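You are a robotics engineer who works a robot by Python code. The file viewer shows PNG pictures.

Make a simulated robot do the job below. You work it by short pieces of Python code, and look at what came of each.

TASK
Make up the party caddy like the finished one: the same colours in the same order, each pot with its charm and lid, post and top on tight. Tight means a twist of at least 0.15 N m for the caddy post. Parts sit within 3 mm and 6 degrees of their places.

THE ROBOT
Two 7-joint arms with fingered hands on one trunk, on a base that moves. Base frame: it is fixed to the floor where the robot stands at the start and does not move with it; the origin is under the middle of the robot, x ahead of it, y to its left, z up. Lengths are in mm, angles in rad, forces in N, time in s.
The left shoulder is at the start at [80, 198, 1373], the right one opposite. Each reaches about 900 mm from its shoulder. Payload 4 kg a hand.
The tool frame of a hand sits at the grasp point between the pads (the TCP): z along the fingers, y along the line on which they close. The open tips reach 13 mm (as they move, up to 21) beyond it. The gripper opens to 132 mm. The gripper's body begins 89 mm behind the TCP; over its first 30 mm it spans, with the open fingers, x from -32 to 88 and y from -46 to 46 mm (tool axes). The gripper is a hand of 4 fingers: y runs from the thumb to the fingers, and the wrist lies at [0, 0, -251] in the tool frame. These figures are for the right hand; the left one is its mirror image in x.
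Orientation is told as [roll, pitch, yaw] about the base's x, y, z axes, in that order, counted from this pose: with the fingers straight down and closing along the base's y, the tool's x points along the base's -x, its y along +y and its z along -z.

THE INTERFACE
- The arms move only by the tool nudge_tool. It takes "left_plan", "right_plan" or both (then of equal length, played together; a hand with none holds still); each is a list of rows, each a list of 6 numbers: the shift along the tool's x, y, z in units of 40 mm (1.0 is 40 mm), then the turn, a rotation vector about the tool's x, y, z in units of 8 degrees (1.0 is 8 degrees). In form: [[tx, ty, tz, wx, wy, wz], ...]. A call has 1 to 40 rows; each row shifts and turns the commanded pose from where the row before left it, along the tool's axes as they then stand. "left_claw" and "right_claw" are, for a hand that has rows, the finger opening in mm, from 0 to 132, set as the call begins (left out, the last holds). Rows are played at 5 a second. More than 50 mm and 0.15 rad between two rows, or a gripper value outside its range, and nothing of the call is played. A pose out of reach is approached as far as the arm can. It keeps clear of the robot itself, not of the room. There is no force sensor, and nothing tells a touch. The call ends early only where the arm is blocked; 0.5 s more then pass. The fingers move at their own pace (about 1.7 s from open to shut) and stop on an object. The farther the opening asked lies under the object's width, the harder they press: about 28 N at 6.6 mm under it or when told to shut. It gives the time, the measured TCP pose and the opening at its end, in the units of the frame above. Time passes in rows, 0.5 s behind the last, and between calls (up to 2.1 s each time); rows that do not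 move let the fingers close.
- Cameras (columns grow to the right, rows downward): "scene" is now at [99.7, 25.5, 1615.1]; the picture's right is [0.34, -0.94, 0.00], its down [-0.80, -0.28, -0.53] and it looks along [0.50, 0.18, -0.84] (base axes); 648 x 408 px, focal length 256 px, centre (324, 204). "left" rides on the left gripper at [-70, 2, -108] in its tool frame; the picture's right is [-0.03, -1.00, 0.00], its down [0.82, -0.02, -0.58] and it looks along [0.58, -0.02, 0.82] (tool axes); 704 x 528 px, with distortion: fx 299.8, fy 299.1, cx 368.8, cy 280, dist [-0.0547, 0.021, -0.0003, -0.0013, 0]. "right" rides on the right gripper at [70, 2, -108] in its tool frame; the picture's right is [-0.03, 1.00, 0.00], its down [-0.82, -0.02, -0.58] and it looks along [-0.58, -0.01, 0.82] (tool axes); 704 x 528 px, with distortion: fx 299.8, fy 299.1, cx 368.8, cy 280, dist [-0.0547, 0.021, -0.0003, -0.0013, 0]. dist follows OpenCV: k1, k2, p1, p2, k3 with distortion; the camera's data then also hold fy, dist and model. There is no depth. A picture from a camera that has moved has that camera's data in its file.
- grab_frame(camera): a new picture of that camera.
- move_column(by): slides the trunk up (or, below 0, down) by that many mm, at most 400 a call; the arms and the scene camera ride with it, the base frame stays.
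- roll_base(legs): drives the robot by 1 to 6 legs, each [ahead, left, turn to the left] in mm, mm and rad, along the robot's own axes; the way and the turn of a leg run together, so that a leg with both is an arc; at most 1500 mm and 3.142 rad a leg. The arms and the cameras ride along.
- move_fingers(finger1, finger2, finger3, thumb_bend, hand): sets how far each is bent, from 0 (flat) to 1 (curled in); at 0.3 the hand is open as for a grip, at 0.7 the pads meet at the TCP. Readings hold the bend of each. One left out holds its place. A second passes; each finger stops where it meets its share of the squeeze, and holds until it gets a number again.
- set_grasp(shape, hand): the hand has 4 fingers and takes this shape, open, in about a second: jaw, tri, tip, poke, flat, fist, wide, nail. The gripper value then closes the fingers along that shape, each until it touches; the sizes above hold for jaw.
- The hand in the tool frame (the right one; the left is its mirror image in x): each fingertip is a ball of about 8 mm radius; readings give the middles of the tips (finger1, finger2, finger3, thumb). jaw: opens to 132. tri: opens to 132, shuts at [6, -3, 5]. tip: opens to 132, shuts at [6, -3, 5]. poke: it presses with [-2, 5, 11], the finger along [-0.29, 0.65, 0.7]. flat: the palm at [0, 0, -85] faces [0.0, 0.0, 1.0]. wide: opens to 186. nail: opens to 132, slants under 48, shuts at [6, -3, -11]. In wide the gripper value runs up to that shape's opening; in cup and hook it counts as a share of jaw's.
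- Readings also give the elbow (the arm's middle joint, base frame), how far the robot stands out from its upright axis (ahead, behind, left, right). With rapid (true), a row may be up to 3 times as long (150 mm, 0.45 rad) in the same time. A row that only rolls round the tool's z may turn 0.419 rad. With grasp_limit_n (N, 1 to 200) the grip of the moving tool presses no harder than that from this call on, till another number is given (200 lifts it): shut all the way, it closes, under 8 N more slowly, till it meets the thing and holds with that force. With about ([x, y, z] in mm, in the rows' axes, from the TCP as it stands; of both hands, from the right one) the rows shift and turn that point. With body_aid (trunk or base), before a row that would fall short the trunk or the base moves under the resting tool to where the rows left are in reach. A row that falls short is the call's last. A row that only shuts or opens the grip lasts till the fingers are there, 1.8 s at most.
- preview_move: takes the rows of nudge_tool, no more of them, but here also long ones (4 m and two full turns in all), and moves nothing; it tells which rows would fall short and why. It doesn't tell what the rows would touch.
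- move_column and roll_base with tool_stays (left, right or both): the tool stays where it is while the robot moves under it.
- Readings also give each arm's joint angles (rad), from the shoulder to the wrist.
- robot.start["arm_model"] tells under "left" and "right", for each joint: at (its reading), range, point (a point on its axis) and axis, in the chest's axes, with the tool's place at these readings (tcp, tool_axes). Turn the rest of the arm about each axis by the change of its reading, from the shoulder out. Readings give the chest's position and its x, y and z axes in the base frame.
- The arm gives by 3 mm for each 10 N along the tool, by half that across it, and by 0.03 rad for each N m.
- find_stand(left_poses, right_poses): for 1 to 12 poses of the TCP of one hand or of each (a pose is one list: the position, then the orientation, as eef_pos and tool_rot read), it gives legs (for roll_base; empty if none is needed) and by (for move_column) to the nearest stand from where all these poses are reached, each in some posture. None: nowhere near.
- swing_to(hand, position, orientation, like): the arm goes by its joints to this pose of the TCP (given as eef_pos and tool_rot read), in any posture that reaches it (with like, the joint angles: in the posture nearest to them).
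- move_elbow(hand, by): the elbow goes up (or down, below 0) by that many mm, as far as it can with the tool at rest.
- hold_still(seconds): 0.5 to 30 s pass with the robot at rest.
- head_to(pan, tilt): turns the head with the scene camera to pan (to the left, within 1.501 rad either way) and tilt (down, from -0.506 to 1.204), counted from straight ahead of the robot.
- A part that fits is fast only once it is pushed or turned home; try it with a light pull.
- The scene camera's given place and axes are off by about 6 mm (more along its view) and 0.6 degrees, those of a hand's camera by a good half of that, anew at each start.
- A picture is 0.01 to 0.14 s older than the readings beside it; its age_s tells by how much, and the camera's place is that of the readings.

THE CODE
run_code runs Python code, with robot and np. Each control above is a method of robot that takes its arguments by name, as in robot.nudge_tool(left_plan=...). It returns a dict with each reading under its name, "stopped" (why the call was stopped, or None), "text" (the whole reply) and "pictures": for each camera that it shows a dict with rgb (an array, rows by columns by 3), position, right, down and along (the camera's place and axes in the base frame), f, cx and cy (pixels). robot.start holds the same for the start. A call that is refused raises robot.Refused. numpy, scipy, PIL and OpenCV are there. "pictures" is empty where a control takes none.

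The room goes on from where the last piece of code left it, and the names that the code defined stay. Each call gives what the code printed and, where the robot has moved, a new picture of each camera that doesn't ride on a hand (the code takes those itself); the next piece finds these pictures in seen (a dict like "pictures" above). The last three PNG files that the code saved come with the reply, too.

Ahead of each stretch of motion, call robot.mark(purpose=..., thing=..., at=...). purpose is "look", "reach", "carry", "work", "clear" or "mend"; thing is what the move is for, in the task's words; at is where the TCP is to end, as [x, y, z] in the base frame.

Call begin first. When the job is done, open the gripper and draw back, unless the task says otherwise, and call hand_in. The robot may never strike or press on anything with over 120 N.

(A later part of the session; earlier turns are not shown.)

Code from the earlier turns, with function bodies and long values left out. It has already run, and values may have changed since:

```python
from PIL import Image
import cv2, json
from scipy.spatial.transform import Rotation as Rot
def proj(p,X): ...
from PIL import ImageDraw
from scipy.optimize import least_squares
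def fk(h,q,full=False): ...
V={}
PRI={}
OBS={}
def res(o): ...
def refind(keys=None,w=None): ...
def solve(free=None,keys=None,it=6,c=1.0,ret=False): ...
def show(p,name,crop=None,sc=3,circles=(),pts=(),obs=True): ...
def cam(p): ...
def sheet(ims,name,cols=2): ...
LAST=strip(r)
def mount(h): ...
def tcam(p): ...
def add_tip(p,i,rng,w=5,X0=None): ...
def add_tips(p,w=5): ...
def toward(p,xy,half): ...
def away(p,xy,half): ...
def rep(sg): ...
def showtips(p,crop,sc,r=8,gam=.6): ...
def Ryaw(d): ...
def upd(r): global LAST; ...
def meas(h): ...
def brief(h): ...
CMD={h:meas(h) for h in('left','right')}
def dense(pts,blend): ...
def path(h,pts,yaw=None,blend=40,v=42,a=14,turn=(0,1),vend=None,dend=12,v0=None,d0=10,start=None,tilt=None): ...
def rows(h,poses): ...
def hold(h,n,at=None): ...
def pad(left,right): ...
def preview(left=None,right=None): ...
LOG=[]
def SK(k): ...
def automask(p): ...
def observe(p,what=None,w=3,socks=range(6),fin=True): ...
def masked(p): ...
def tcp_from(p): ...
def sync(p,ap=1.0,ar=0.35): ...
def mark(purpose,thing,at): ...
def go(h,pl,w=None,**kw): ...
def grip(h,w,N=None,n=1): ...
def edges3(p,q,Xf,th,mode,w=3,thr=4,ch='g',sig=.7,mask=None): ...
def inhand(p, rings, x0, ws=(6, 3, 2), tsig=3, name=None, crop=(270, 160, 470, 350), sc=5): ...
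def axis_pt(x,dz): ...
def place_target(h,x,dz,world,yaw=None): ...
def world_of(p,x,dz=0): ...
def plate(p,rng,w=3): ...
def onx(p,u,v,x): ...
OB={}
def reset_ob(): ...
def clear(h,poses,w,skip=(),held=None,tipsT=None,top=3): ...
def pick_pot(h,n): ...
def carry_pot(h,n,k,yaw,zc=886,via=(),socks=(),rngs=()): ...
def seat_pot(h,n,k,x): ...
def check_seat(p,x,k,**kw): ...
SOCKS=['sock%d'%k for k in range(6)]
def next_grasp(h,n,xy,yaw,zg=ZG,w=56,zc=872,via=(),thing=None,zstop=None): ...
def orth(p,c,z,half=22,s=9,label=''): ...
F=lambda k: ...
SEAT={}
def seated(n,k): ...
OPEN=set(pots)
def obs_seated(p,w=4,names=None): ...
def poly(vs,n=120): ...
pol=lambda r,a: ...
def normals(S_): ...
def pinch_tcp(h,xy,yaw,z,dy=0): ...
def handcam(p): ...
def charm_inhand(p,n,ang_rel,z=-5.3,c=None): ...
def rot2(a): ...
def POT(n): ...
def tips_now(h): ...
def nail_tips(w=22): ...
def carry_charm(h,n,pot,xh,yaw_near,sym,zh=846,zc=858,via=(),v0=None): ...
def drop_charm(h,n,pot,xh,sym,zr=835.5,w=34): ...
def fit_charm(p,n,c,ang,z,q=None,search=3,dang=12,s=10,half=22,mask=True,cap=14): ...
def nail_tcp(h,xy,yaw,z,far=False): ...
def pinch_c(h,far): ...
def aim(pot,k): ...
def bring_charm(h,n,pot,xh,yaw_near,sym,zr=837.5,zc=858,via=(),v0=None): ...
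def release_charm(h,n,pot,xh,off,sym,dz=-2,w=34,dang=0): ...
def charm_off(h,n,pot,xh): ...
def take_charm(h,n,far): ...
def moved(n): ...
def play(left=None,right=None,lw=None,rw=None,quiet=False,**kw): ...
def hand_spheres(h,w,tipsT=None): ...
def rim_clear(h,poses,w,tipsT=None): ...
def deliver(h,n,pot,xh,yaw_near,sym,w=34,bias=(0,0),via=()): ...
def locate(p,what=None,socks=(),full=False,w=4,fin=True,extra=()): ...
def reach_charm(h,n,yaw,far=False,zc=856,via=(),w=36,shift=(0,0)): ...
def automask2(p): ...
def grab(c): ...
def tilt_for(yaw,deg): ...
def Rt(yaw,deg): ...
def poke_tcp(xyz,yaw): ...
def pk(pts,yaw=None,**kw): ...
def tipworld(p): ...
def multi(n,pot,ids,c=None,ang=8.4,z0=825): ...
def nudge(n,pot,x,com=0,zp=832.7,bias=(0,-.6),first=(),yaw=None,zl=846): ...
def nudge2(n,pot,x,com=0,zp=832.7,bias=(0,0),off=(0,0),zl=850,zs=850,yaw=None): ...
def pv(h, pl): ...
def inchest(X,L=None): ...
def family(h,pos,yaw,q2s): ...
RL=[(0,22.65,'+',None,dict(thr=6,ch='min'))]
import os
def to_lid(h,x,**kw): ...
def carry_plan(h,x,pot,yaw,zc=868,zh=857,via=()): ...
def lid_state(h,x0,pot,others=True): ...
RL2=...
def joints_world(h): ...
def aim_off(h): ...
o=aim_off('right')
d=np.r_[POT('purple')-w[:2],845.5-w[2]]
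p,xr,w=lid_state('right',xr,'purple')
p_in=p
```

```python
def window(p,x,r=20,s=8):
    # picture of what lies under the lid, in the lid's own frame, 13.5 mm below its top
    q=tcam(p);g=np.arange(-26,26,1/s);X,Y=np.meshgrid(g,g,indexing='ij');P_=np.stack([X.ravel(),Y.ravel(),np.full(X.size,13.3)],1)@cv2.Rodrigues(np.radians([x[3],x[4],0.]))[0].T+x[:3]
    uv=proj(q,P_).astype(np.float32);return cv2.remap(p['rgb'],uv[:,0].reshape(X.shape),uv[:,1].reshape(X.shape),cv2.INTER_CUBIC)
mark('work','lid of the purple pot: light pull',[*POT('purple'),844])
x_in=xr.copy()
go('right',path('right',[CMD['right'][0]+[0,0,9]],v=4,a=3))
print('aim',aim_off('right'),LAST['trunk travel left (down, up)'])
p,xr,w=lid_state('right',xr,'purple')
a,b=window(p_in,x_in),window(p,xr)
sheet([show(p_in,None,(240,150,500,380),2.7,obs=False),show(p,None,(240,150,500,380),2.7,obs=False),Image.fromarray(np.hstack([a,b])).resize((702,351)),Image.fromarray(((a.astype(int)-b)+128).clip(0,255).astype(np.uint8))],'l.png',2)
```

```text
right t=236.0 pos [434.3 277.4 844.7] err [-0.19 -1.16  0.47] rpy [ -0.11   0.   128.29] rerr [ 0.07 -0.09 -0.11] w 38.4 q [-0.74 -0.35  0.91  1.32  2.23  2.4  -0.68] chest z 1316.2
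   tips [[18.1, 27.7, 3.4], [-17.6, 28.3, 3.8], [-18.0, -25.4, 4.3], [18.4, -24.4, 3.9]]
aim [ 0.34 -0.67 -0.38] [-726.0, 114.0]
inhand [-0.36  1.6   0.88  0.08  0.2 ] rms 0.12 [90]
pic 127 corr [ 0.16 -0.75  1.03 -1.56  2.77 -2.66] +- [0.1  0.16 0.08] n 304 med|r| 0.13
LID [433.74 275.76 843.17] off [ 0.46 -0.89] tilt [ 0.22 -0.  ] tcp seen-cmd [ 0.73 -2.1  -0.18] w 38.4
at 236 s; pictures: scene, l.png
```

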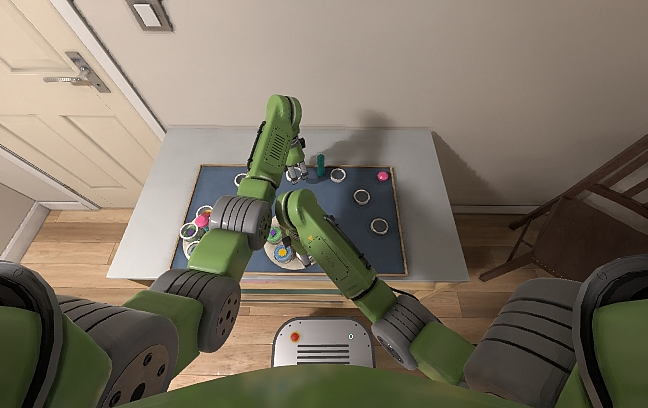

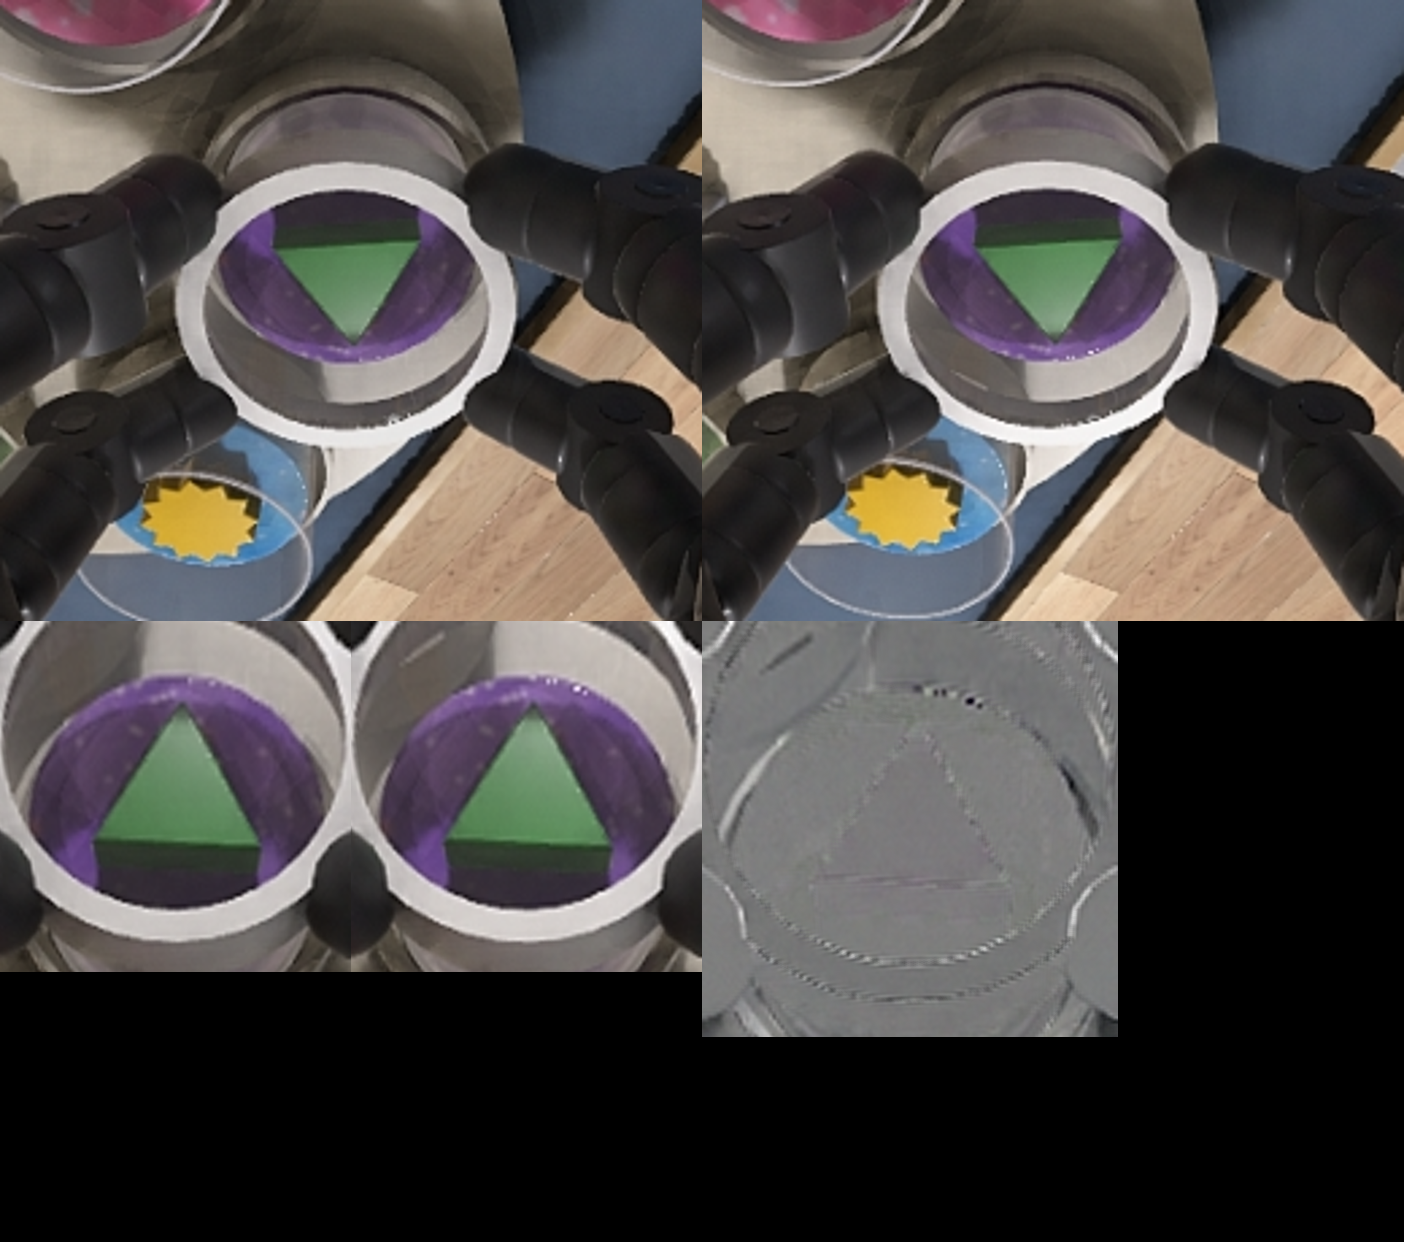

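```python
mark('work','lid of the purple pot: set it back and press',[*POT('purple'),840])
t0=CMD['right'][0]+[-.3,.6,0]
pl=path('right',[t0+[0,0,-10.5]],v=4,a=3);pl+=hold('right',1,pl[-1]);pl+=path('right',[t0+[0,0,-4.8]],v=4,a=3,start=pl[-1])
go('right',pl)
print('aim',aim_off('right'),LAST['trunk travel left (down, up)'])
p,xr,w=lid_state('right',xr,'purple')
a,b=window(p_in,x_in),window(p,xr)
sheet([show(p,None,(240,150,500,380),2.7,obs=False),Image.fromarray(((a.astype(int)-b)+128).clip(0,255).astype(np.uint8))],'l.png',2)
for lid,y1,pot,y2 in (('lidB',68.4,'pink',8.4),('lidB',30,'pink',8.4),('lidB',8.4,'pink',8.4)):
    ps=(np.r_[V[lid],802],Ryaw(y1));print(y1,rim_clear('right',ps,52),clear('right',ps,52,skip=[lid]))
```

```text
right hand would fall short: row 3 (row 3: the arm would meet the other arm; short by 4.0 mm and 0.0 rad; another posture of the arm reaches the last pose; with body_aid the robot looks for a place from which the rows are in reach)
right fingertips at the last pose, as now bent (base frame): [[424.0, 247.0, 835.0], [401.0, 275.0, 835.0], [443.0, 308.0, 836.0], [465.0, 278.0, 835.0]]
Traceback (most recent call last):
  File "code112", line 4, in <module>
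    go('right',pl)
    ~~^^^^^^^^^^^^
  File "code19", line 14, in go
    return play(**{h:pl,h[0]+'w':w},**kw)
  File "code55", line 9, in play
    if 'every row is in reach' not in rr['text']: print(rr['text']);raise RuntimeError('preview')
                                                                    ^^^^^^^^^^^^^^^^^^^^^^^^^^^^^
RuntimeError: preview
at 236 s; pictures: scene
```

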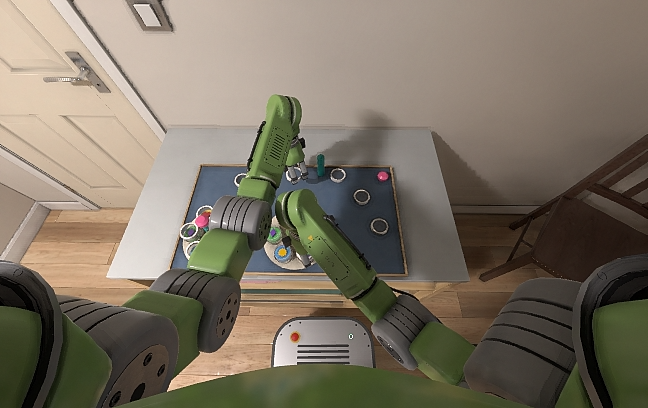

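```python
t0=CMD['right'][0]+[-.3,0,0]
pl=path('right',[t0+[0,0,-10.5]],v=4,a=3);pl+=hold('right',1,pl[-1]);pl+=path('right',[t0+[0,0,-4.8]],v=4,a=3,start=pl[-1])
print(pv('right',pl))
t0=CMD['right'][0].copy()
pl=path('right',[t0+[0,0,-10.5]],v=3,a=3);pl+=hold('right',1,pl[-1]);pl+=path('right',[t0+[0,0,-4.8]],v=3,a=3,start=pl[-1])
print(pv('right',pl))
if pv('right',pl)=='ok':
    go('right',pl)
    print('aim',aim_off('right'),LAST['trunk travel left (down, up)'])
    p,xr,w=lid_state('right',xr,'purple')
    a,b=window(p_in,x_in),window(p,xr)
    sheet([show(p,None,(240,150,500,380),2.7,obs=False),Image.fromarray(((a.astype(int)-b)+128).clip(0,255).astype(np.uint8))],'l.png',2)
for y1 in (68.4,50,30,8.4):
    ps=(np.r_[V['lidB'],802],Ryaw(y1));print(y1,rim_clear('right',ps,52),clear('right',ps,52,skip=['lidB']))
```

```text
ok
ok
right t=237.9 pos [434.7 277.5 848. ] err [ 0.21 -1.06  8.57] rpy [ -0.11   0.   128.29] rerr [ 0.07 -0.09 -0.11] w 38.4 q [-0.74 -0.35  0.93  1.31  2.21  2.42 -0.69] chest z 1316.2
   tips [[18.1, 27.7, 3.4], [-17.6, 28.3, 3.8], [-18.0, -25.4, 4.3], [18.4, -24.4, 3.9]]
aim [ 0.09 -1.42  7.92] [-726.0, 114.0]
inhand [-0.36  1.59  0.91  0.15  0.27] rms 0.23 [90]
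pic 128 corr [ 0.38  0.16  0.44 -1.81  2.1  -2.28] +- [0.11 0.17 0.09] n 304 med|r| 0.13
LID [433.61 276.38 847.17] off [ 0.33 -0.26] tilt [0.31 0.  ] tcp seen-cmd [ 0.59 -1.48  8.65] w 38.4
68.4 16.7 [('lidC', 50.6), ('knob', 114.4), ('plate', 118.2)]
50 10.5 [('lidC', 63.3), ('plate', 111.3), ('pink', 112.9)]
30 8.4 [('lidC', 73.2), ('plate', 110.3), ('pink', 112.1)]
8.4 11.4 [('lidC', 58.2), ('plate', 111.2), ('pink', 112.0)]
at 238 s; pictures: scene, l.png
```

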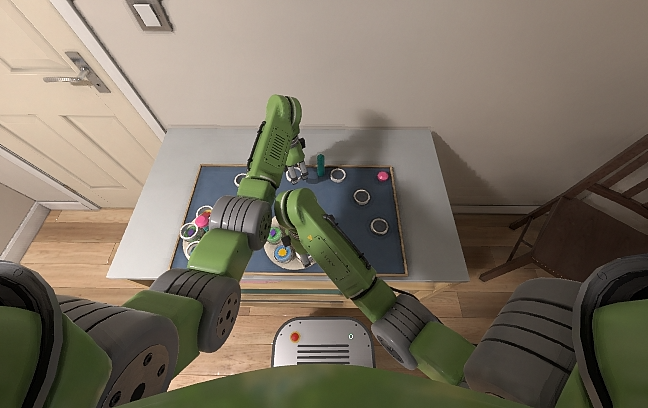

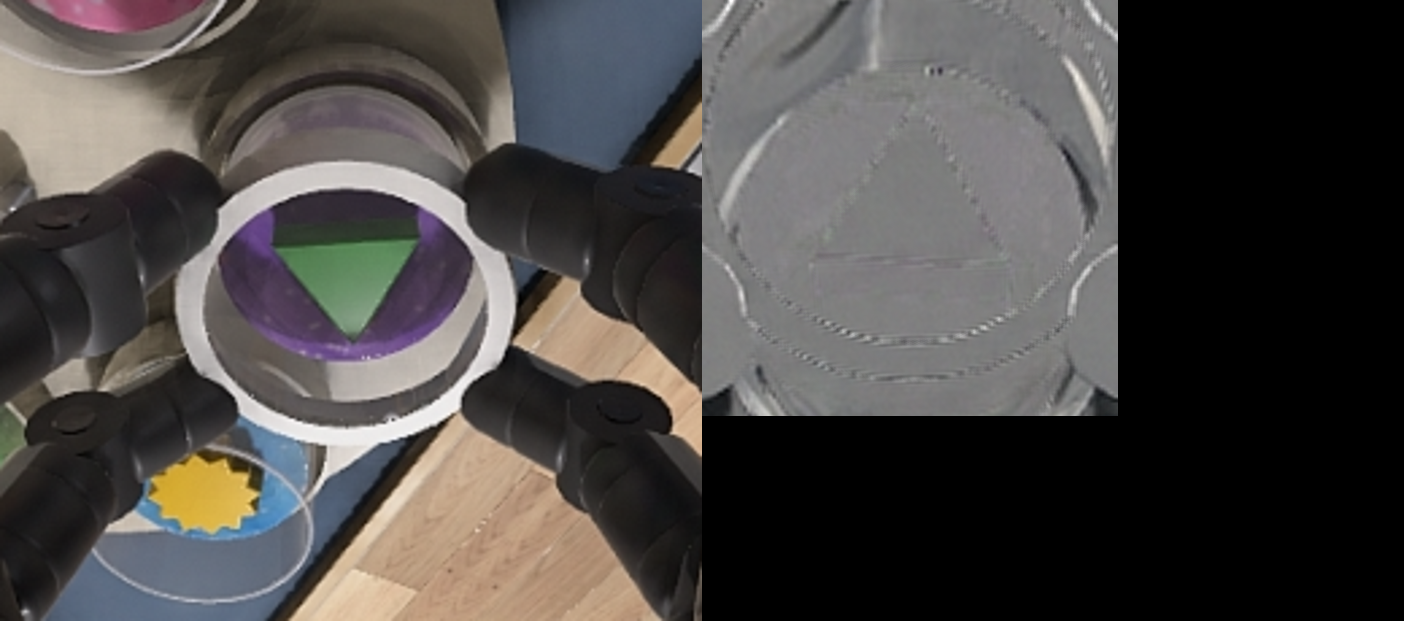

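```python
def adopt(h,thr=1.6):
    o=aim_off(h);o[abs(o)<thr]=0
    if o.any(): print('adopt',h,o);CMD[h]=(CMD[h][0]+o,CMD[h][1])
adopt('right')
mark('mend','purple pot with its lid: make room and set it down',[*POT('purple'),840])
plL=path('left',[[680,405,862]],v=16,a=7)
t0=CMD['right'][0]+[-.3,.3,0];dz=839.1-w[2]
pl=hold('right',2)+path('right',[t0+[0,0,dz-5.5]],v=4,a=3);pl+=hold('right',1,pl[-1]);pl+=path('right',[t0+[0,0,dz-.5]],v=4,a=3,start=pl[-1])
play(left=plL,right=pl)
print('aim',aim_off('right'),LAST['trunk travel left (down, up)'])
p,xr,w=lid_state('right',xr,'purple')
a,b=window(p_in,x_in),window(p,xr)
sheet([show(p,None,(240,150,500,380),2.7,obs=False),Image.fromarray(((a.astype(int)-b)+128).clip(0,255).astype(np.uint8))],'l.png',2)
```

```text
adopt right [0.   0.   7.92]
left t=240.2 pos [680.8 405.1 862.4] err [0.8 0.1 0.4] rpy [ -0.11   0.11 128.46] rerr [-0.02 -0.16  0.06] w 36.5 q [-0.12  0.41  0.64  0.66  2.42  2.1  -0.1 ] chest z 1316.1
   tips [[-17.9, 26.4, 4.9], [18.2, 27.3, 5.1], [18.3, -24.3, 4.2], [-19.4, -24.4, 4.7]]
right t=240.2 pos [433.7 278.2 840.2] err [-0.49 -0.66  1.42] rpy [ -0.06   0.11 128.29] rerr [-0.05 -0.12 -0.11] w 38.4 q [-0.74 -0.34  0.9   1.32  2.24  2.39 -0.66] chest z 1316.1
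   tips [[18.1, 27.7, 3.4], [-17.6, 28.3, 3.8], [-18.0, -25.4, 4.3], [18.4, -24.4, 3.9]]
aim [ 0.14 -1.22  0.07] [-726.0, 114.0]
inhand [-0.24  1.58  0.71  0.11  0.32] rms 0.13 [90]
pic 129 corr [ 0.97 -0.11 -0.79 -2.07  3.64 -1.63] +- [0.1  0.16 0.08] n 288 med|r| 0.15
LID [433.68 276.37 839.39] off [ 0.4  -0.28] tilt [ 0.34 -0.04] tcp seen-cmd [ 0.88 -1.7   1.33] w 38.4
at 240 s; pictures: scene, l.png
```

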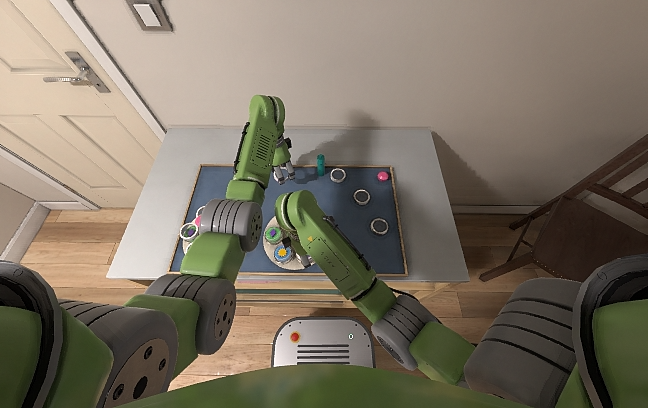

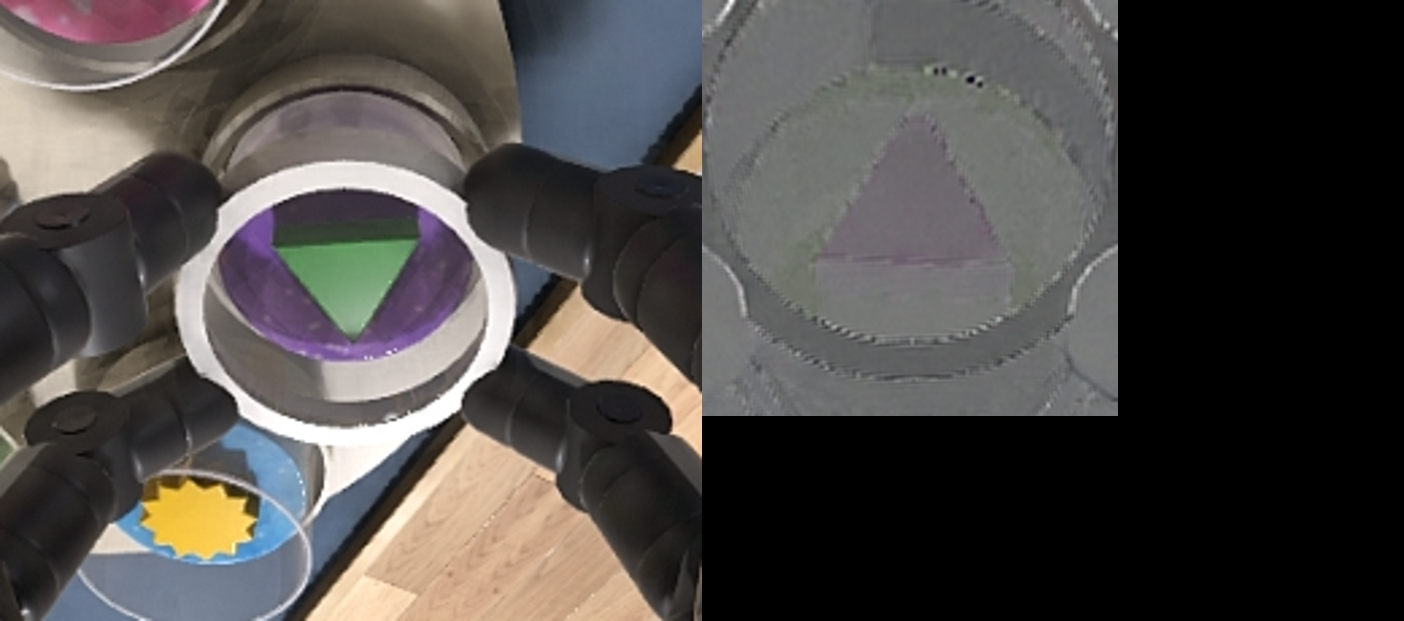

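```python
ZS_L=839.3
def lidded(pot,w):
    OPEN.discard(pot);moved(pot);V['S'+pot][:]=w[:2];OB[pot]=(w[0],w[1],27.5,839.4)
lidded('purple',w)
pl_=grab('left');xl=inhand(pl_,RL,[0,2.4,4,4,1],ws=(4,3,2),tsig=10);xl2=inhand(pl_,RL2,[0,2.4,3,4,0],ws=(4,3,2),tsig=10)
RL3=[(0,22.65,'+',100,dict(thr=6,ch='min')),(0,27.3,'-',-75,dict(thr=6,ch='min')),(11.66,27.3,'-',40,dict(thr=6,ch='min'))]
xl3=inhand(pl_,RL3,[0,2.4,3,4,0],ws=(4,3,2),tsig=10,name='l.png',crop=(290,170,440,320))
print(inhand(p,RL3,xr,ws=(4,3,2),tsig=10))
mark('clear','lid of the purple pot',[*V['lidB'],802])
grip('right',52)
```

```text
inhand [0.32 2.37 4.45 4.5  0.96] rms 0.84 [74]
inhand [-0.74  2.43  2.58  4.1  -1.07] rms 0.34 [42, 34, 27]
inhand [-0.38  2.44  3.38  4.16 -0.51] rms 0.42 [56, 38, 27]
inhand [-0.18  1.59  0.82 -0.05  0.83] rms 0.36 [67, 34, 7]
[-0.18  1.59  0.82 -0.05  0.83]
right t=241.7 pos [433.4 278.4 839.7] err [-0.79 -0.46  0.92] rpy [ -0.23   0.   128.29] rerr [ 0.14 -0.18 -0.11] w 52.6 q [-0.74 -0.34  0.89  1.32  2.24  2.39 -0.66] chest z 1316.2
   tips [[18.3, 34.0, 4.3], [-17.8, 33.7, 4.5], [-18.4, -34.8, 4.3], [18.4, -33.5, 5.2]]
at 242 s; pictures: scene, l.png
```

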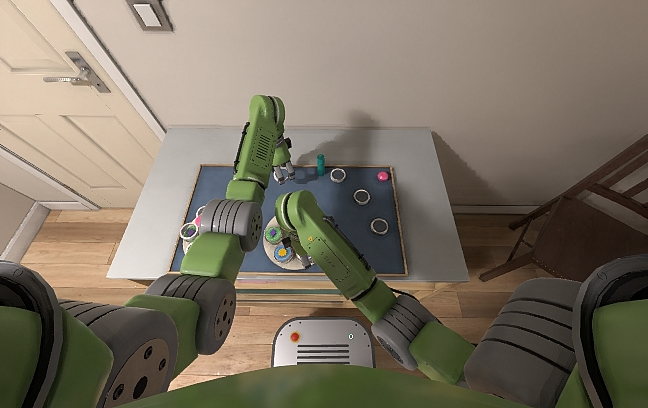

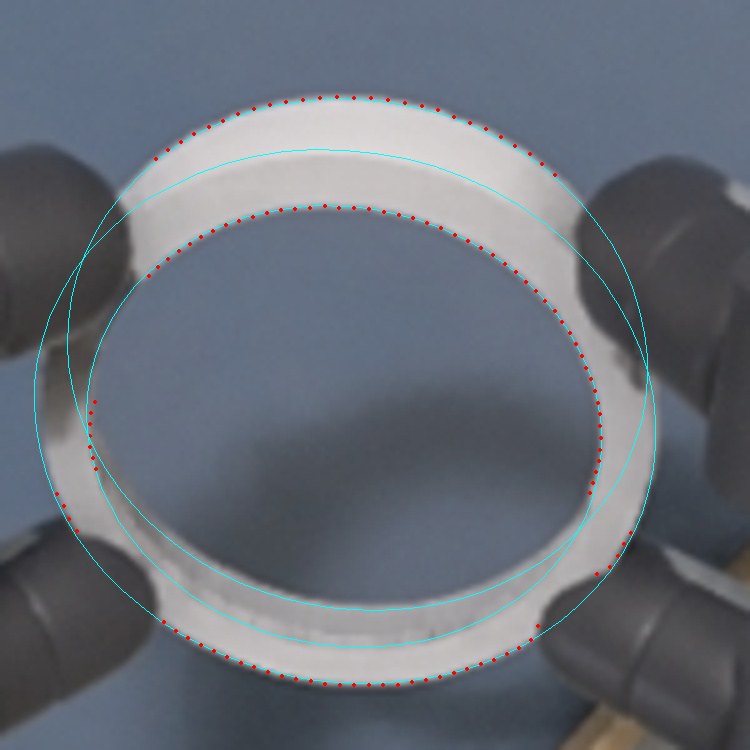

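```python
xl=np.array([0.1,2.37,4.2,4.4,0.5])
def lid_pose(x,yaw,world,level=True):
    tl=Ryaw(yaw)@np.array([-x[3],-x[4],0.]) if level else np.zeros(3)
    R=Rot.from_rotvec(np.radians(tl)).as_matrix()@Ryaw(yaw);return np.array(world,float)-R@x[:3],tl
def reach_lid(h,lid,yaw,zc=866,zs=818,via=(),v=42):
    return path(h,[[*CMD[h][0][:2],zc]]+[[*v_,zc] for v_ in via]+[[*V[lid],zc],[*V[lid],zs]],yaw,blend=[(12,35)]+[80]*len(via)+[(55,30)],turn=(20,-28),v=v,v0=10,d0=10,vend=14,dend=16)
plR=reach_lid('right','lidB',68.4)
tg,tl=lid_pose(xl,-231.6,[*POT('yellow'),852])
plL=hold('left',5)+path('left',[[*tg[:2],864],tg],-231.6,blend=[(35,7)],v=24,a=6,vend=5,dend=10,tilt=tl,turn=(0,-10))
print(len(plR),len(plL),clear('right',plR,52,skip=SOCKS),clear('left',plL,38,held=(27.3,16),skip=SOCKS))
mark('carry','lid for the yellow pot',tg)
play(left=plL,right=plR);adopt('left');adopt('right')
p,xl,w=lid_state('left',xl,'yellow')
pr_=grab('right');xr=inhand(pr_,RL,[0,0,18])
sheet([show(p,None,(0,0,704,528),1),show(pr_,None,(0,0,704,528),1,obs=False),show(p,None,(240,150,500,380),2.7,obs=False)],'l.png',2)
```

```text
13 16 [('purple', 0.5), ('blue', 7.5), ('lidB', 9.0)] [('yellow', 3.6), ('green', 17.6), ('orange', 17.6)]
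left t=245.4 pos [548.3 363.9 859.5] err [ 1.92 -1.69  3.49] rpy [  4.35  -0.34 128.51] rerr [-0.09 -0.13  0.13] w 29.6 q [-0.17 -0.2   1.04  0.99  2.25  2.43 -0.24] chest z 1316.5
   tips [[-17.3, 20.5, 4.6], [17.7, 23.0, 5.2], [18.5, -21.5, 4.9], [-17.1, -22.0, 4.7]]
right t=245.4 pos [566.6  55.1 817.4] err [-0.45 -2.5  -0.6 ] rpy [-0.11 -0.11 68.47] rerr [ 0.06 -0.15  0.07] w 52.4 q [-0.02 -0.28  0.74  1.38  2.28  2.33 -0.31] chest z 1316.5
   tips [[18.1, 34.0, 5.5], [-17.8, 33.7, 4.5], [-18.4, -34.8, 4.3], [18.4, -33.5, 5.2]]
adopt left [1.91 0.   0.  ]
inhand [ -3.23   3.77   4.45   1.07 -11.03] rms 0.97 [38]
pic 131 corr [-0.95  0.53 -0.03 -6.01  0.85  1.15] +- [0.14 0.18 0.1 ] n 379 med|r| 0.26
LID [543.85 364.17 856.46] off [-0.46  0.29] tilt [-9.49  6.69] tcp seen-cmd [ 0.79 -1.42  4.59] w 29.6
inhand [-2.35  1.88 18.43 -0.11 -0.69] rms 0.25 [90]
at 246 s; pictures: scene, l.png
```

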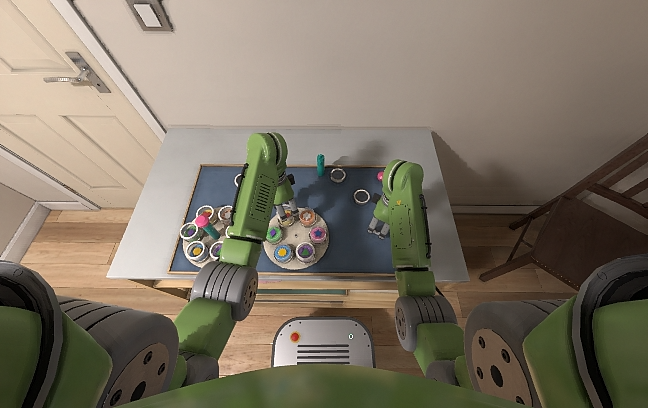

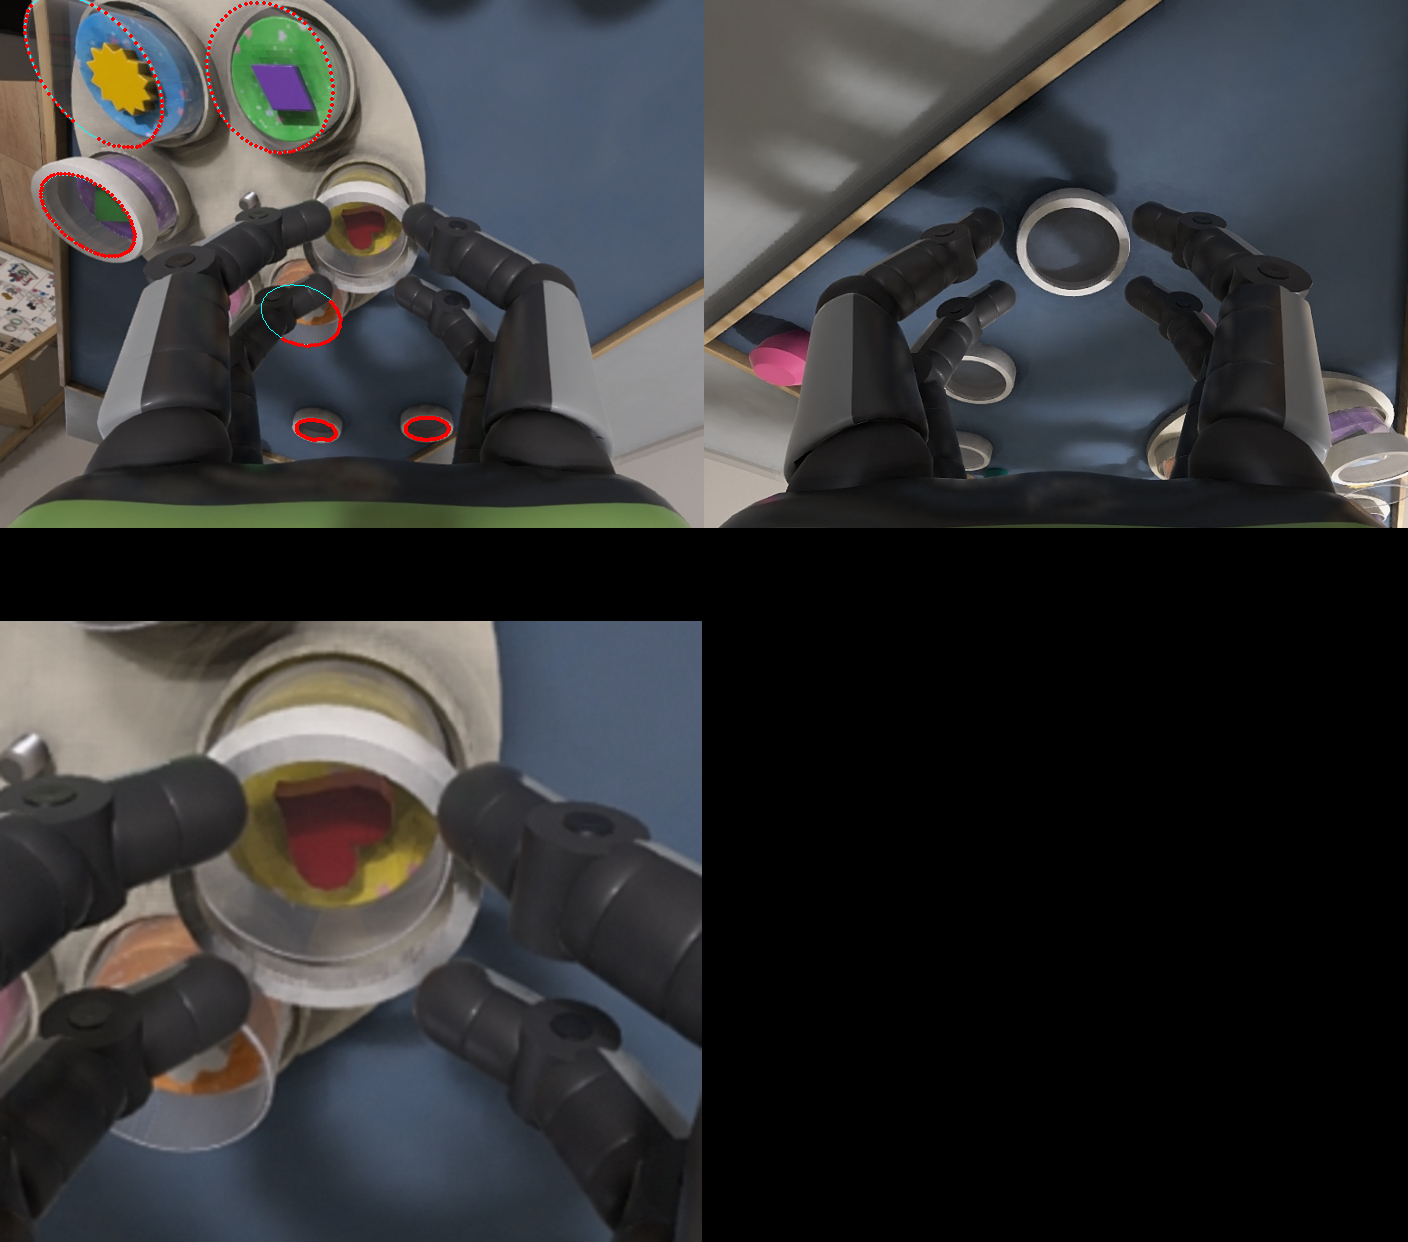

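```python
p=grab('left');locate(p,extra=obs_seated(p,names=[n for n in SEAT if n!='yellow']))
t,R=tcp_from(p);print(t,t-CMD['left'][0]);print((np.array(p['st']['left_fingertips'])@R.T+t).round(1),p['st']['left_width'])
for x0 in ([0,3,12,4,0],[-2,3,12,4,-3],[1,3,14,4,3]):
    x_=inhand(p,RL3,x0,ws=(6,4,3,2),tsig=10,name='a.png',crop=(290,160,440,310))
    ax=R@(axis_pt(x_,10)-axis_pt(x_,0))/10;print(world_of(p,x_),world_of(p,x_,11.66),POT('yellow'),np.degrees(ax[:2]))
sheet([Image.open('a.png'),show(p,None,(290,160,440,310),5,obs=False,circles=[np.r_[POT('yellow'),835.8,24.7]]),show(p,None,(290,160,440,310),5,obs=False),show(grab('scene'),None,(250,170,340,260),8,obs=False)],'l.png');os.remove('a.png')
```

```text
pic 133 corr [-0.85  0.51  0.04 -6.16  0.66  1.26] +- [0.14 0.18 0.1 ] n 381 med|r| 0.26
[549.17 364.39 860.68] [ 0.88 -1.21  4.68]
[[522.1 365.  857.7]
 [541.9 336.  857.2]
 [577.2 363.  854.1]
 [555.4 391.2 854.4]] 29.6
inhand [-1.24  2.93 11.93  3.3  -1.02] rms 0.45 [40, 35, 27]
[545.37 363.   849.01] [545.04 363.06 837.36] [544.31 363.88] [-1.62  0.29]
inhand [-1.24  2.93 11.93  3.3  -1.02] rms 0.45 [40, 35, 27]
[545.37 363.   849.01] [545.04 363.06 837.36] [544.31 363.88] [-1.62  0.29]
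inhand [-1.26  2.94 11.88  3.24 -1.07] rms 0.48 [40, 37, 27]
[545.36 363.02 849.06] [545.01 363.07 837.41] [544.31 363.88] [-1.69  0.29]
at 246 s; pictures: l.png
```

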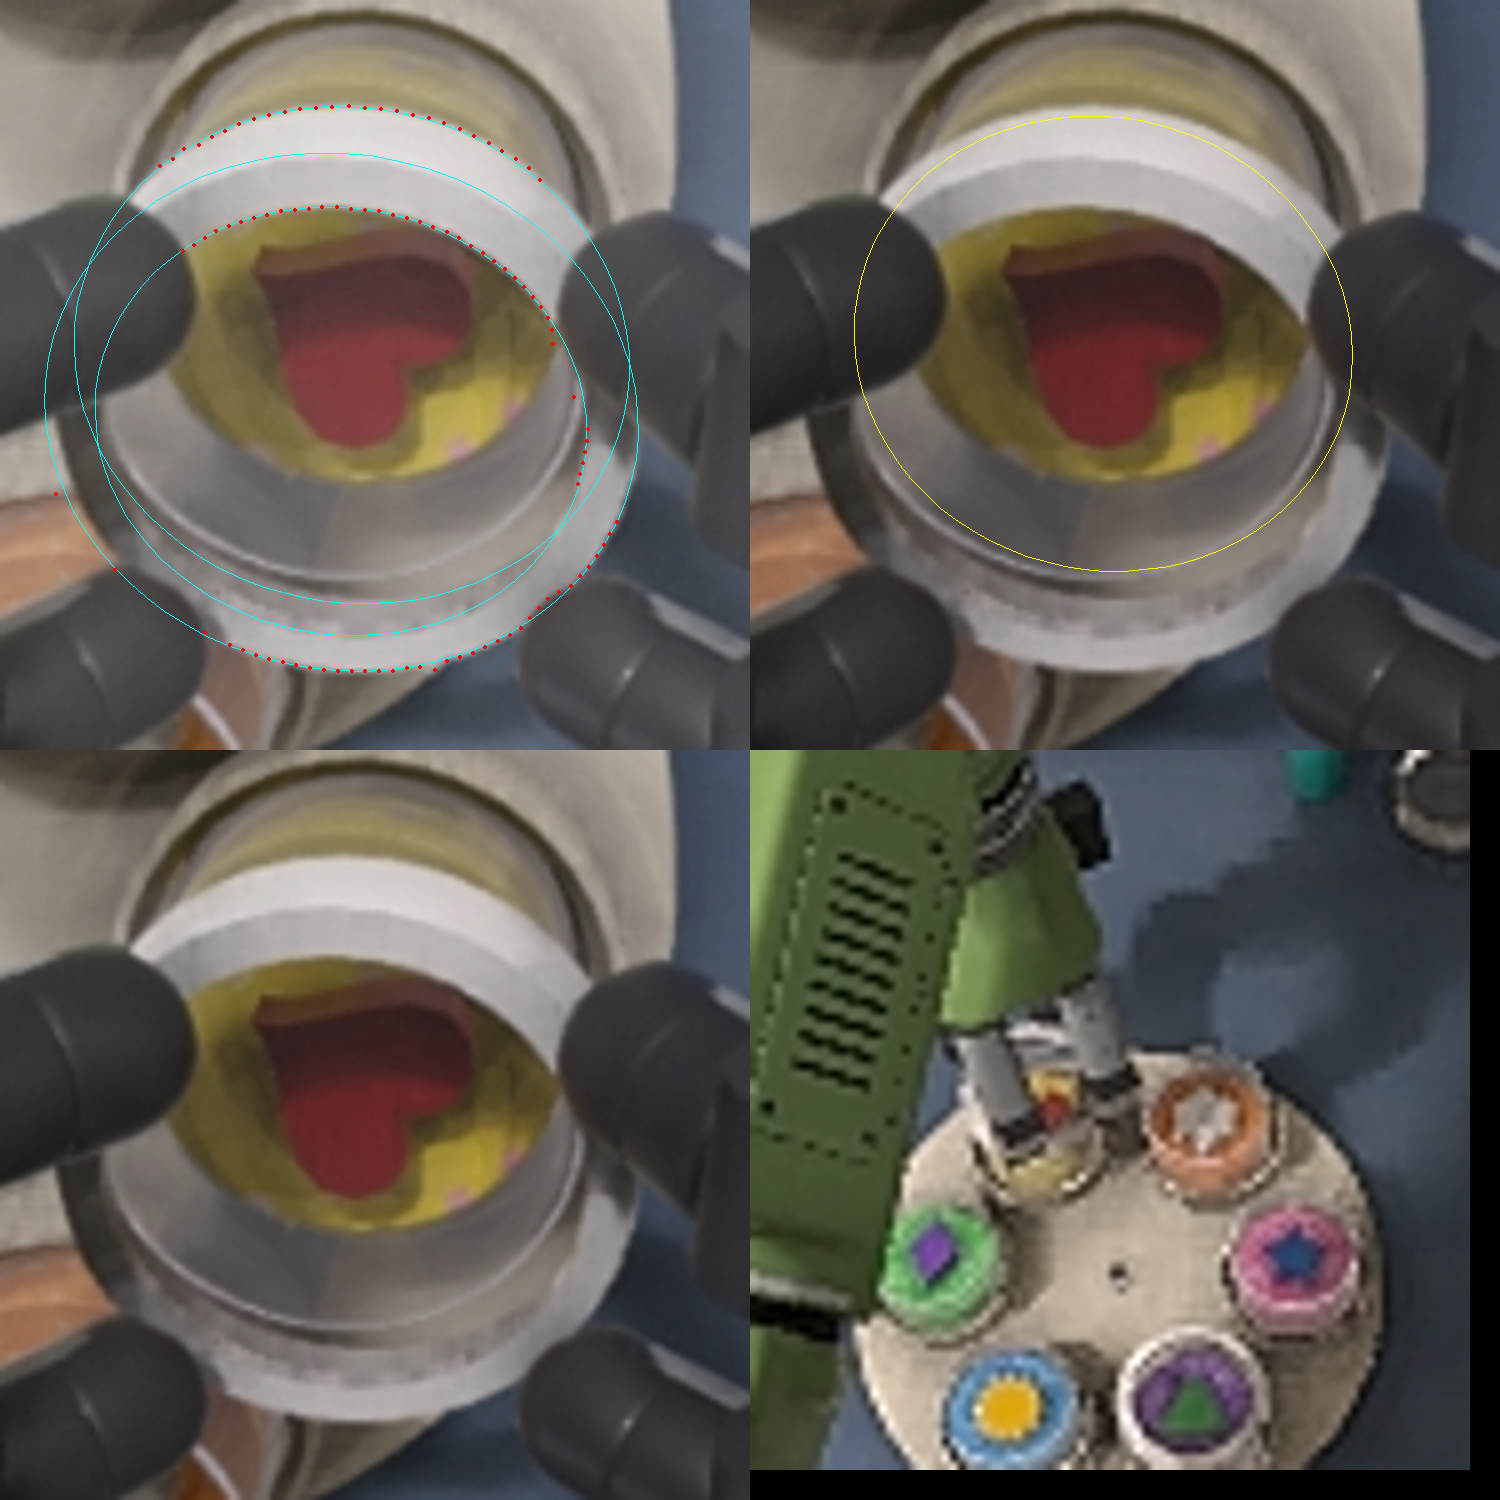

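```python
V['zfl'][:]=839.2
def fit_world_rings(p,rings,x0,fixz=None,tilt=True,ws=(4,3,2),tsig=3):
    # rings in the world: (dz (up), r, mode, angle range about the direction to the camera, kwargs)
    q=cam(p);x=np.r_[x0,0,0][:5].astype(float);v=q['position'][:2]-x[:2];cs=np.arctan2(v[1],v[0])
    def Xf(x,dz,r):
        Rm=cv2.Rodrigues(np.radians([x[3],x[4],0.]))[0]
        return lambda th:np.stack([r*np.cos(th),r*np.sin(th),np.full(len(th),float(dz))],1)@Rm.T+x[:3]
    for w_ in ws:
        E=[]
        for dz,r,mode,(a,b),kw in rings:
            E.append((dz,r)+edges3(p,q,Xf(x,dz,r),cs+np.radians(np.arange(a,b+1,3.)),mode,w_,**kw))
        f=lambda x:np.concatenate([((proj(q,Xf(x,dz,r)(th))-m)*nr).sum(1) for dz,r,th,m,nr in E if len(th)]+[x[3:]/(tsig if tilt else .01),[0 if fixz is None else (x[2]-fixz)*30]])
        s=least_squares(f,x,loss='soft_l1',f_scale=.5);x=s.x
    print('rings',x,'rms',np.sqrt(np.mean(s.fun**2)).round(2),[len(e[2]) for e in E])
    return x,[(proj(q,Xf(x,dz,r)(np.linspace(0,2*np.pi,73))),m) for dz,r,th,m,nr in E]
def draw(p,Es,crop,sc):
    im=Image.fromarray((255*(p['rgb']/255.)**.75).astype(np.uint8)).crop(crop);im=im.resize((int(im.width*sc),int(im.height*sc)),Image.BICUBIC);d=ImageDraw.Draw(im);T=lambda uv:(uv+.5-np.array(crop[:2]))*sc
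    for c,m in Es:
        d.line([tuple(u) for u in T(c)],fill=(0,255,255))
        for a,b in T(m) if len(m) else []: d.ellipse([a-1.5,b-1.5,a+1.5,b+1.5],fill=(255,0,0))
    return im
locate(p,extra=obs_seated(p,names=[n for n in SEAT if n!='yellow']))
xp,E1=fit_world_rings(p,[(0,24.69,'ridge',(90,240),dict(thr=3,sig=.9))],[*POT('yellow'),835.8],fixz=835.8,tilt=False,ws=(3,2,2))
LR=[(0,22.65,'+',(-60,60),dict(thr=6,ch='min')),(0,27.24,'-',(95,265),dict(thr=6,ch='min')),(-11.66,27.24,'-',(-40,40),dict(thr=6,ch='min'))]
xa,E2=fit_world_rings(p,LR,[545.2,363,848])
xb_,E3=fit_world_rings(p,LR,[545.2,363,847.5],fixz=847.5)
sheet([draw(p,E1,(290,160,440,310),5),draw(p,E3,(290,160,440,310),5)],'l.png')
```

```text
pic 133 corr [-0.73  0.48  0.06 -6.37 -0.03  0.78] +- [0.14 0.18 0.1 ] n 381 med|r| 0.27
rings [543.37 362.13 835.8   -0.    -0.  ] rms 0.36 [42]
rings [545.3  363.29 849.62   0.45   2.08] rms 0.41 [32, 36, 27]
rings [545.83 362.71 847.5    1.38  -0.43] rms 0.71 [32, 38, 27]
at 246 s; pictures: l.png
```

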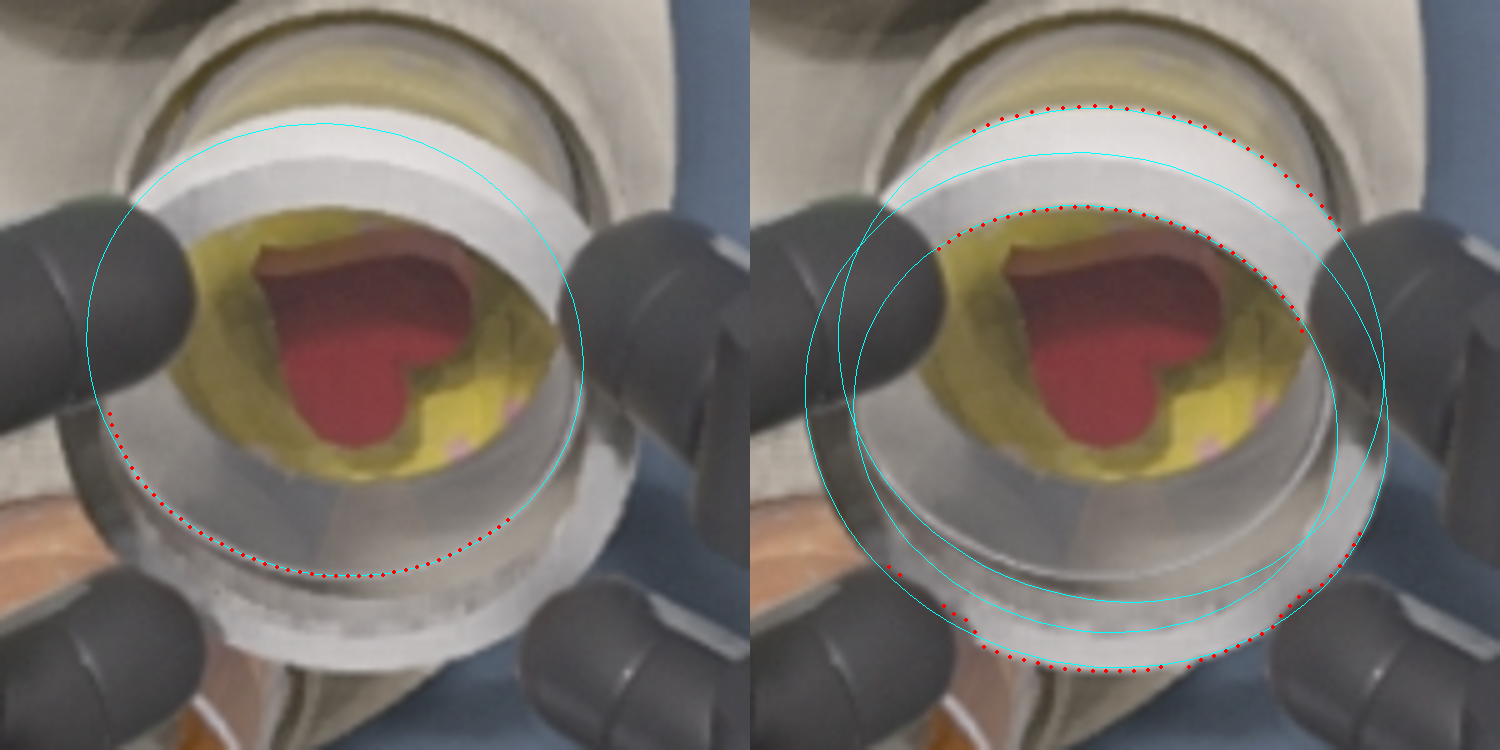

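```python
n='p%d'%p['id']
for k in [k for k,o in OBS.items() if o.get('p') is p]:
    o=OBS[k];r_=res(o)*o['sd'];print(k,len(r_),np.round(np.mean(r_),2),np.round(np.median(abs(r_)),2))
ks=[k for k,o in OBS.items() if o.get('p') is p and 'lid' not in str(k[1])]+[plate(p,(-180,180))]
PRI[n]=(np.zeros(6),np.array([2.]*3+[8.]*3))
for w_ in(3,2): solve([n],ks,it=4);refind(ks,w=w_)
sg=solve([n],ks,it=4);print(V[n],sg[n])
for k in ks:
    o=OBS[k];r_=res(o)*o['sd'];print(k,len(r_),np.round(np.mean(r_),2),np.round(np.median(abs(r_)),2))
t,R=tcp_from(p);print(t,t-CMD['left'][0],np.degrees(Rot.from_matrix(R@CMD['left'][1].T).as_rotvec()));print((np.array(p['st']['left_fingertips'])@R.T+t).round(1))
xp,E1=fit_world_rings(p,[(0,24.69,'ridge',(90,265),dict(thr=2,sig=.9))],[*POT('yellow'),835.8],fixz=835.8,tilt=False,ws=(3,2,2))
xa,E2=fit_world_rings(p,LR,[545.2,363,848])
xb_,E3=fit_world_rings(p,LR,[545.2,363,847.5],fixz=847.5)
show(p,'l.png',(0,0,470,360),3)
print(aim_off('left'),p['st']['left_eef_pos'],p['st']['chest position'],p['st']['chest axes'])
```

```text
(133, 'Sgreen', "(('zpl', 'hp'), 'Rp')") 72 0.09 0.16
(133, 'Sblue', "(('zpl', 'hp'), 'Rp')") 59 -0.02 0.16
(133, 'Sorange', "(('zpl', 'hp'), 'Rp')") 34 -0.4 0.57
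(133, 'Spurple', "('zfl', 'Rli')") 72 -0.22 0.69
(133, 'lidD', "(801.3, 'Rli')") 72 0.04 0.39
(133, 'lidC', "(801.3, 'Rli')") 72 0.24 0.14
[-0.39  0.33  0.47 -4.39 -1.19 -3.17] [0.18 0.3  0.15 1.41 1.1  1.15]
(133, 'Sgreen', "(('zpl', 'hp'), 'Rp')") 72 0.18 0.13
(133, 'Sblue', "(('zpl', 'hp'), 'Rp')") 59 -0.09 0.18
(133, 'Sorange', "(('zpl', 'hp'), 'Rp')") 34 -0.26 0.22
(133, 'Spurple', "('zfl', 'Rli')") 72 -0.23 0.52
(133, 'pl', (-180, 180)) 1 -0.08 0.08
[549.23 364.55 860.1 ] [ 0.94 -1.04  4.09] [-0.28  0.06  0.25]
[[522.2 365.1 857.3]
 [542.  336.2 856.7]
 [577.2 363.3 853.4]
 [555.4 391.4 853.7]]
rings [543.   362.57 835.8   -0.    -0.  ] rms 0.47 [52]
rings [545.31 363.41 849.     0.49   2.17] rms 0.43 [32, 36, 27]
rings [545.67 362.95 847.5    0.6    0.61] rms 0.63 [32, 36, 27]
[-0.5  -0.54  0.33] [548.3, 363.9, 859.5] [97.6, 170.0, 1316.5] [[0.9867, 0.1624, -0.0015], [-0.1624, 0.9867, 0.0002], [0.0015, 0.0, 1.0]]
at 246 s; pictures: scene, l.png
```

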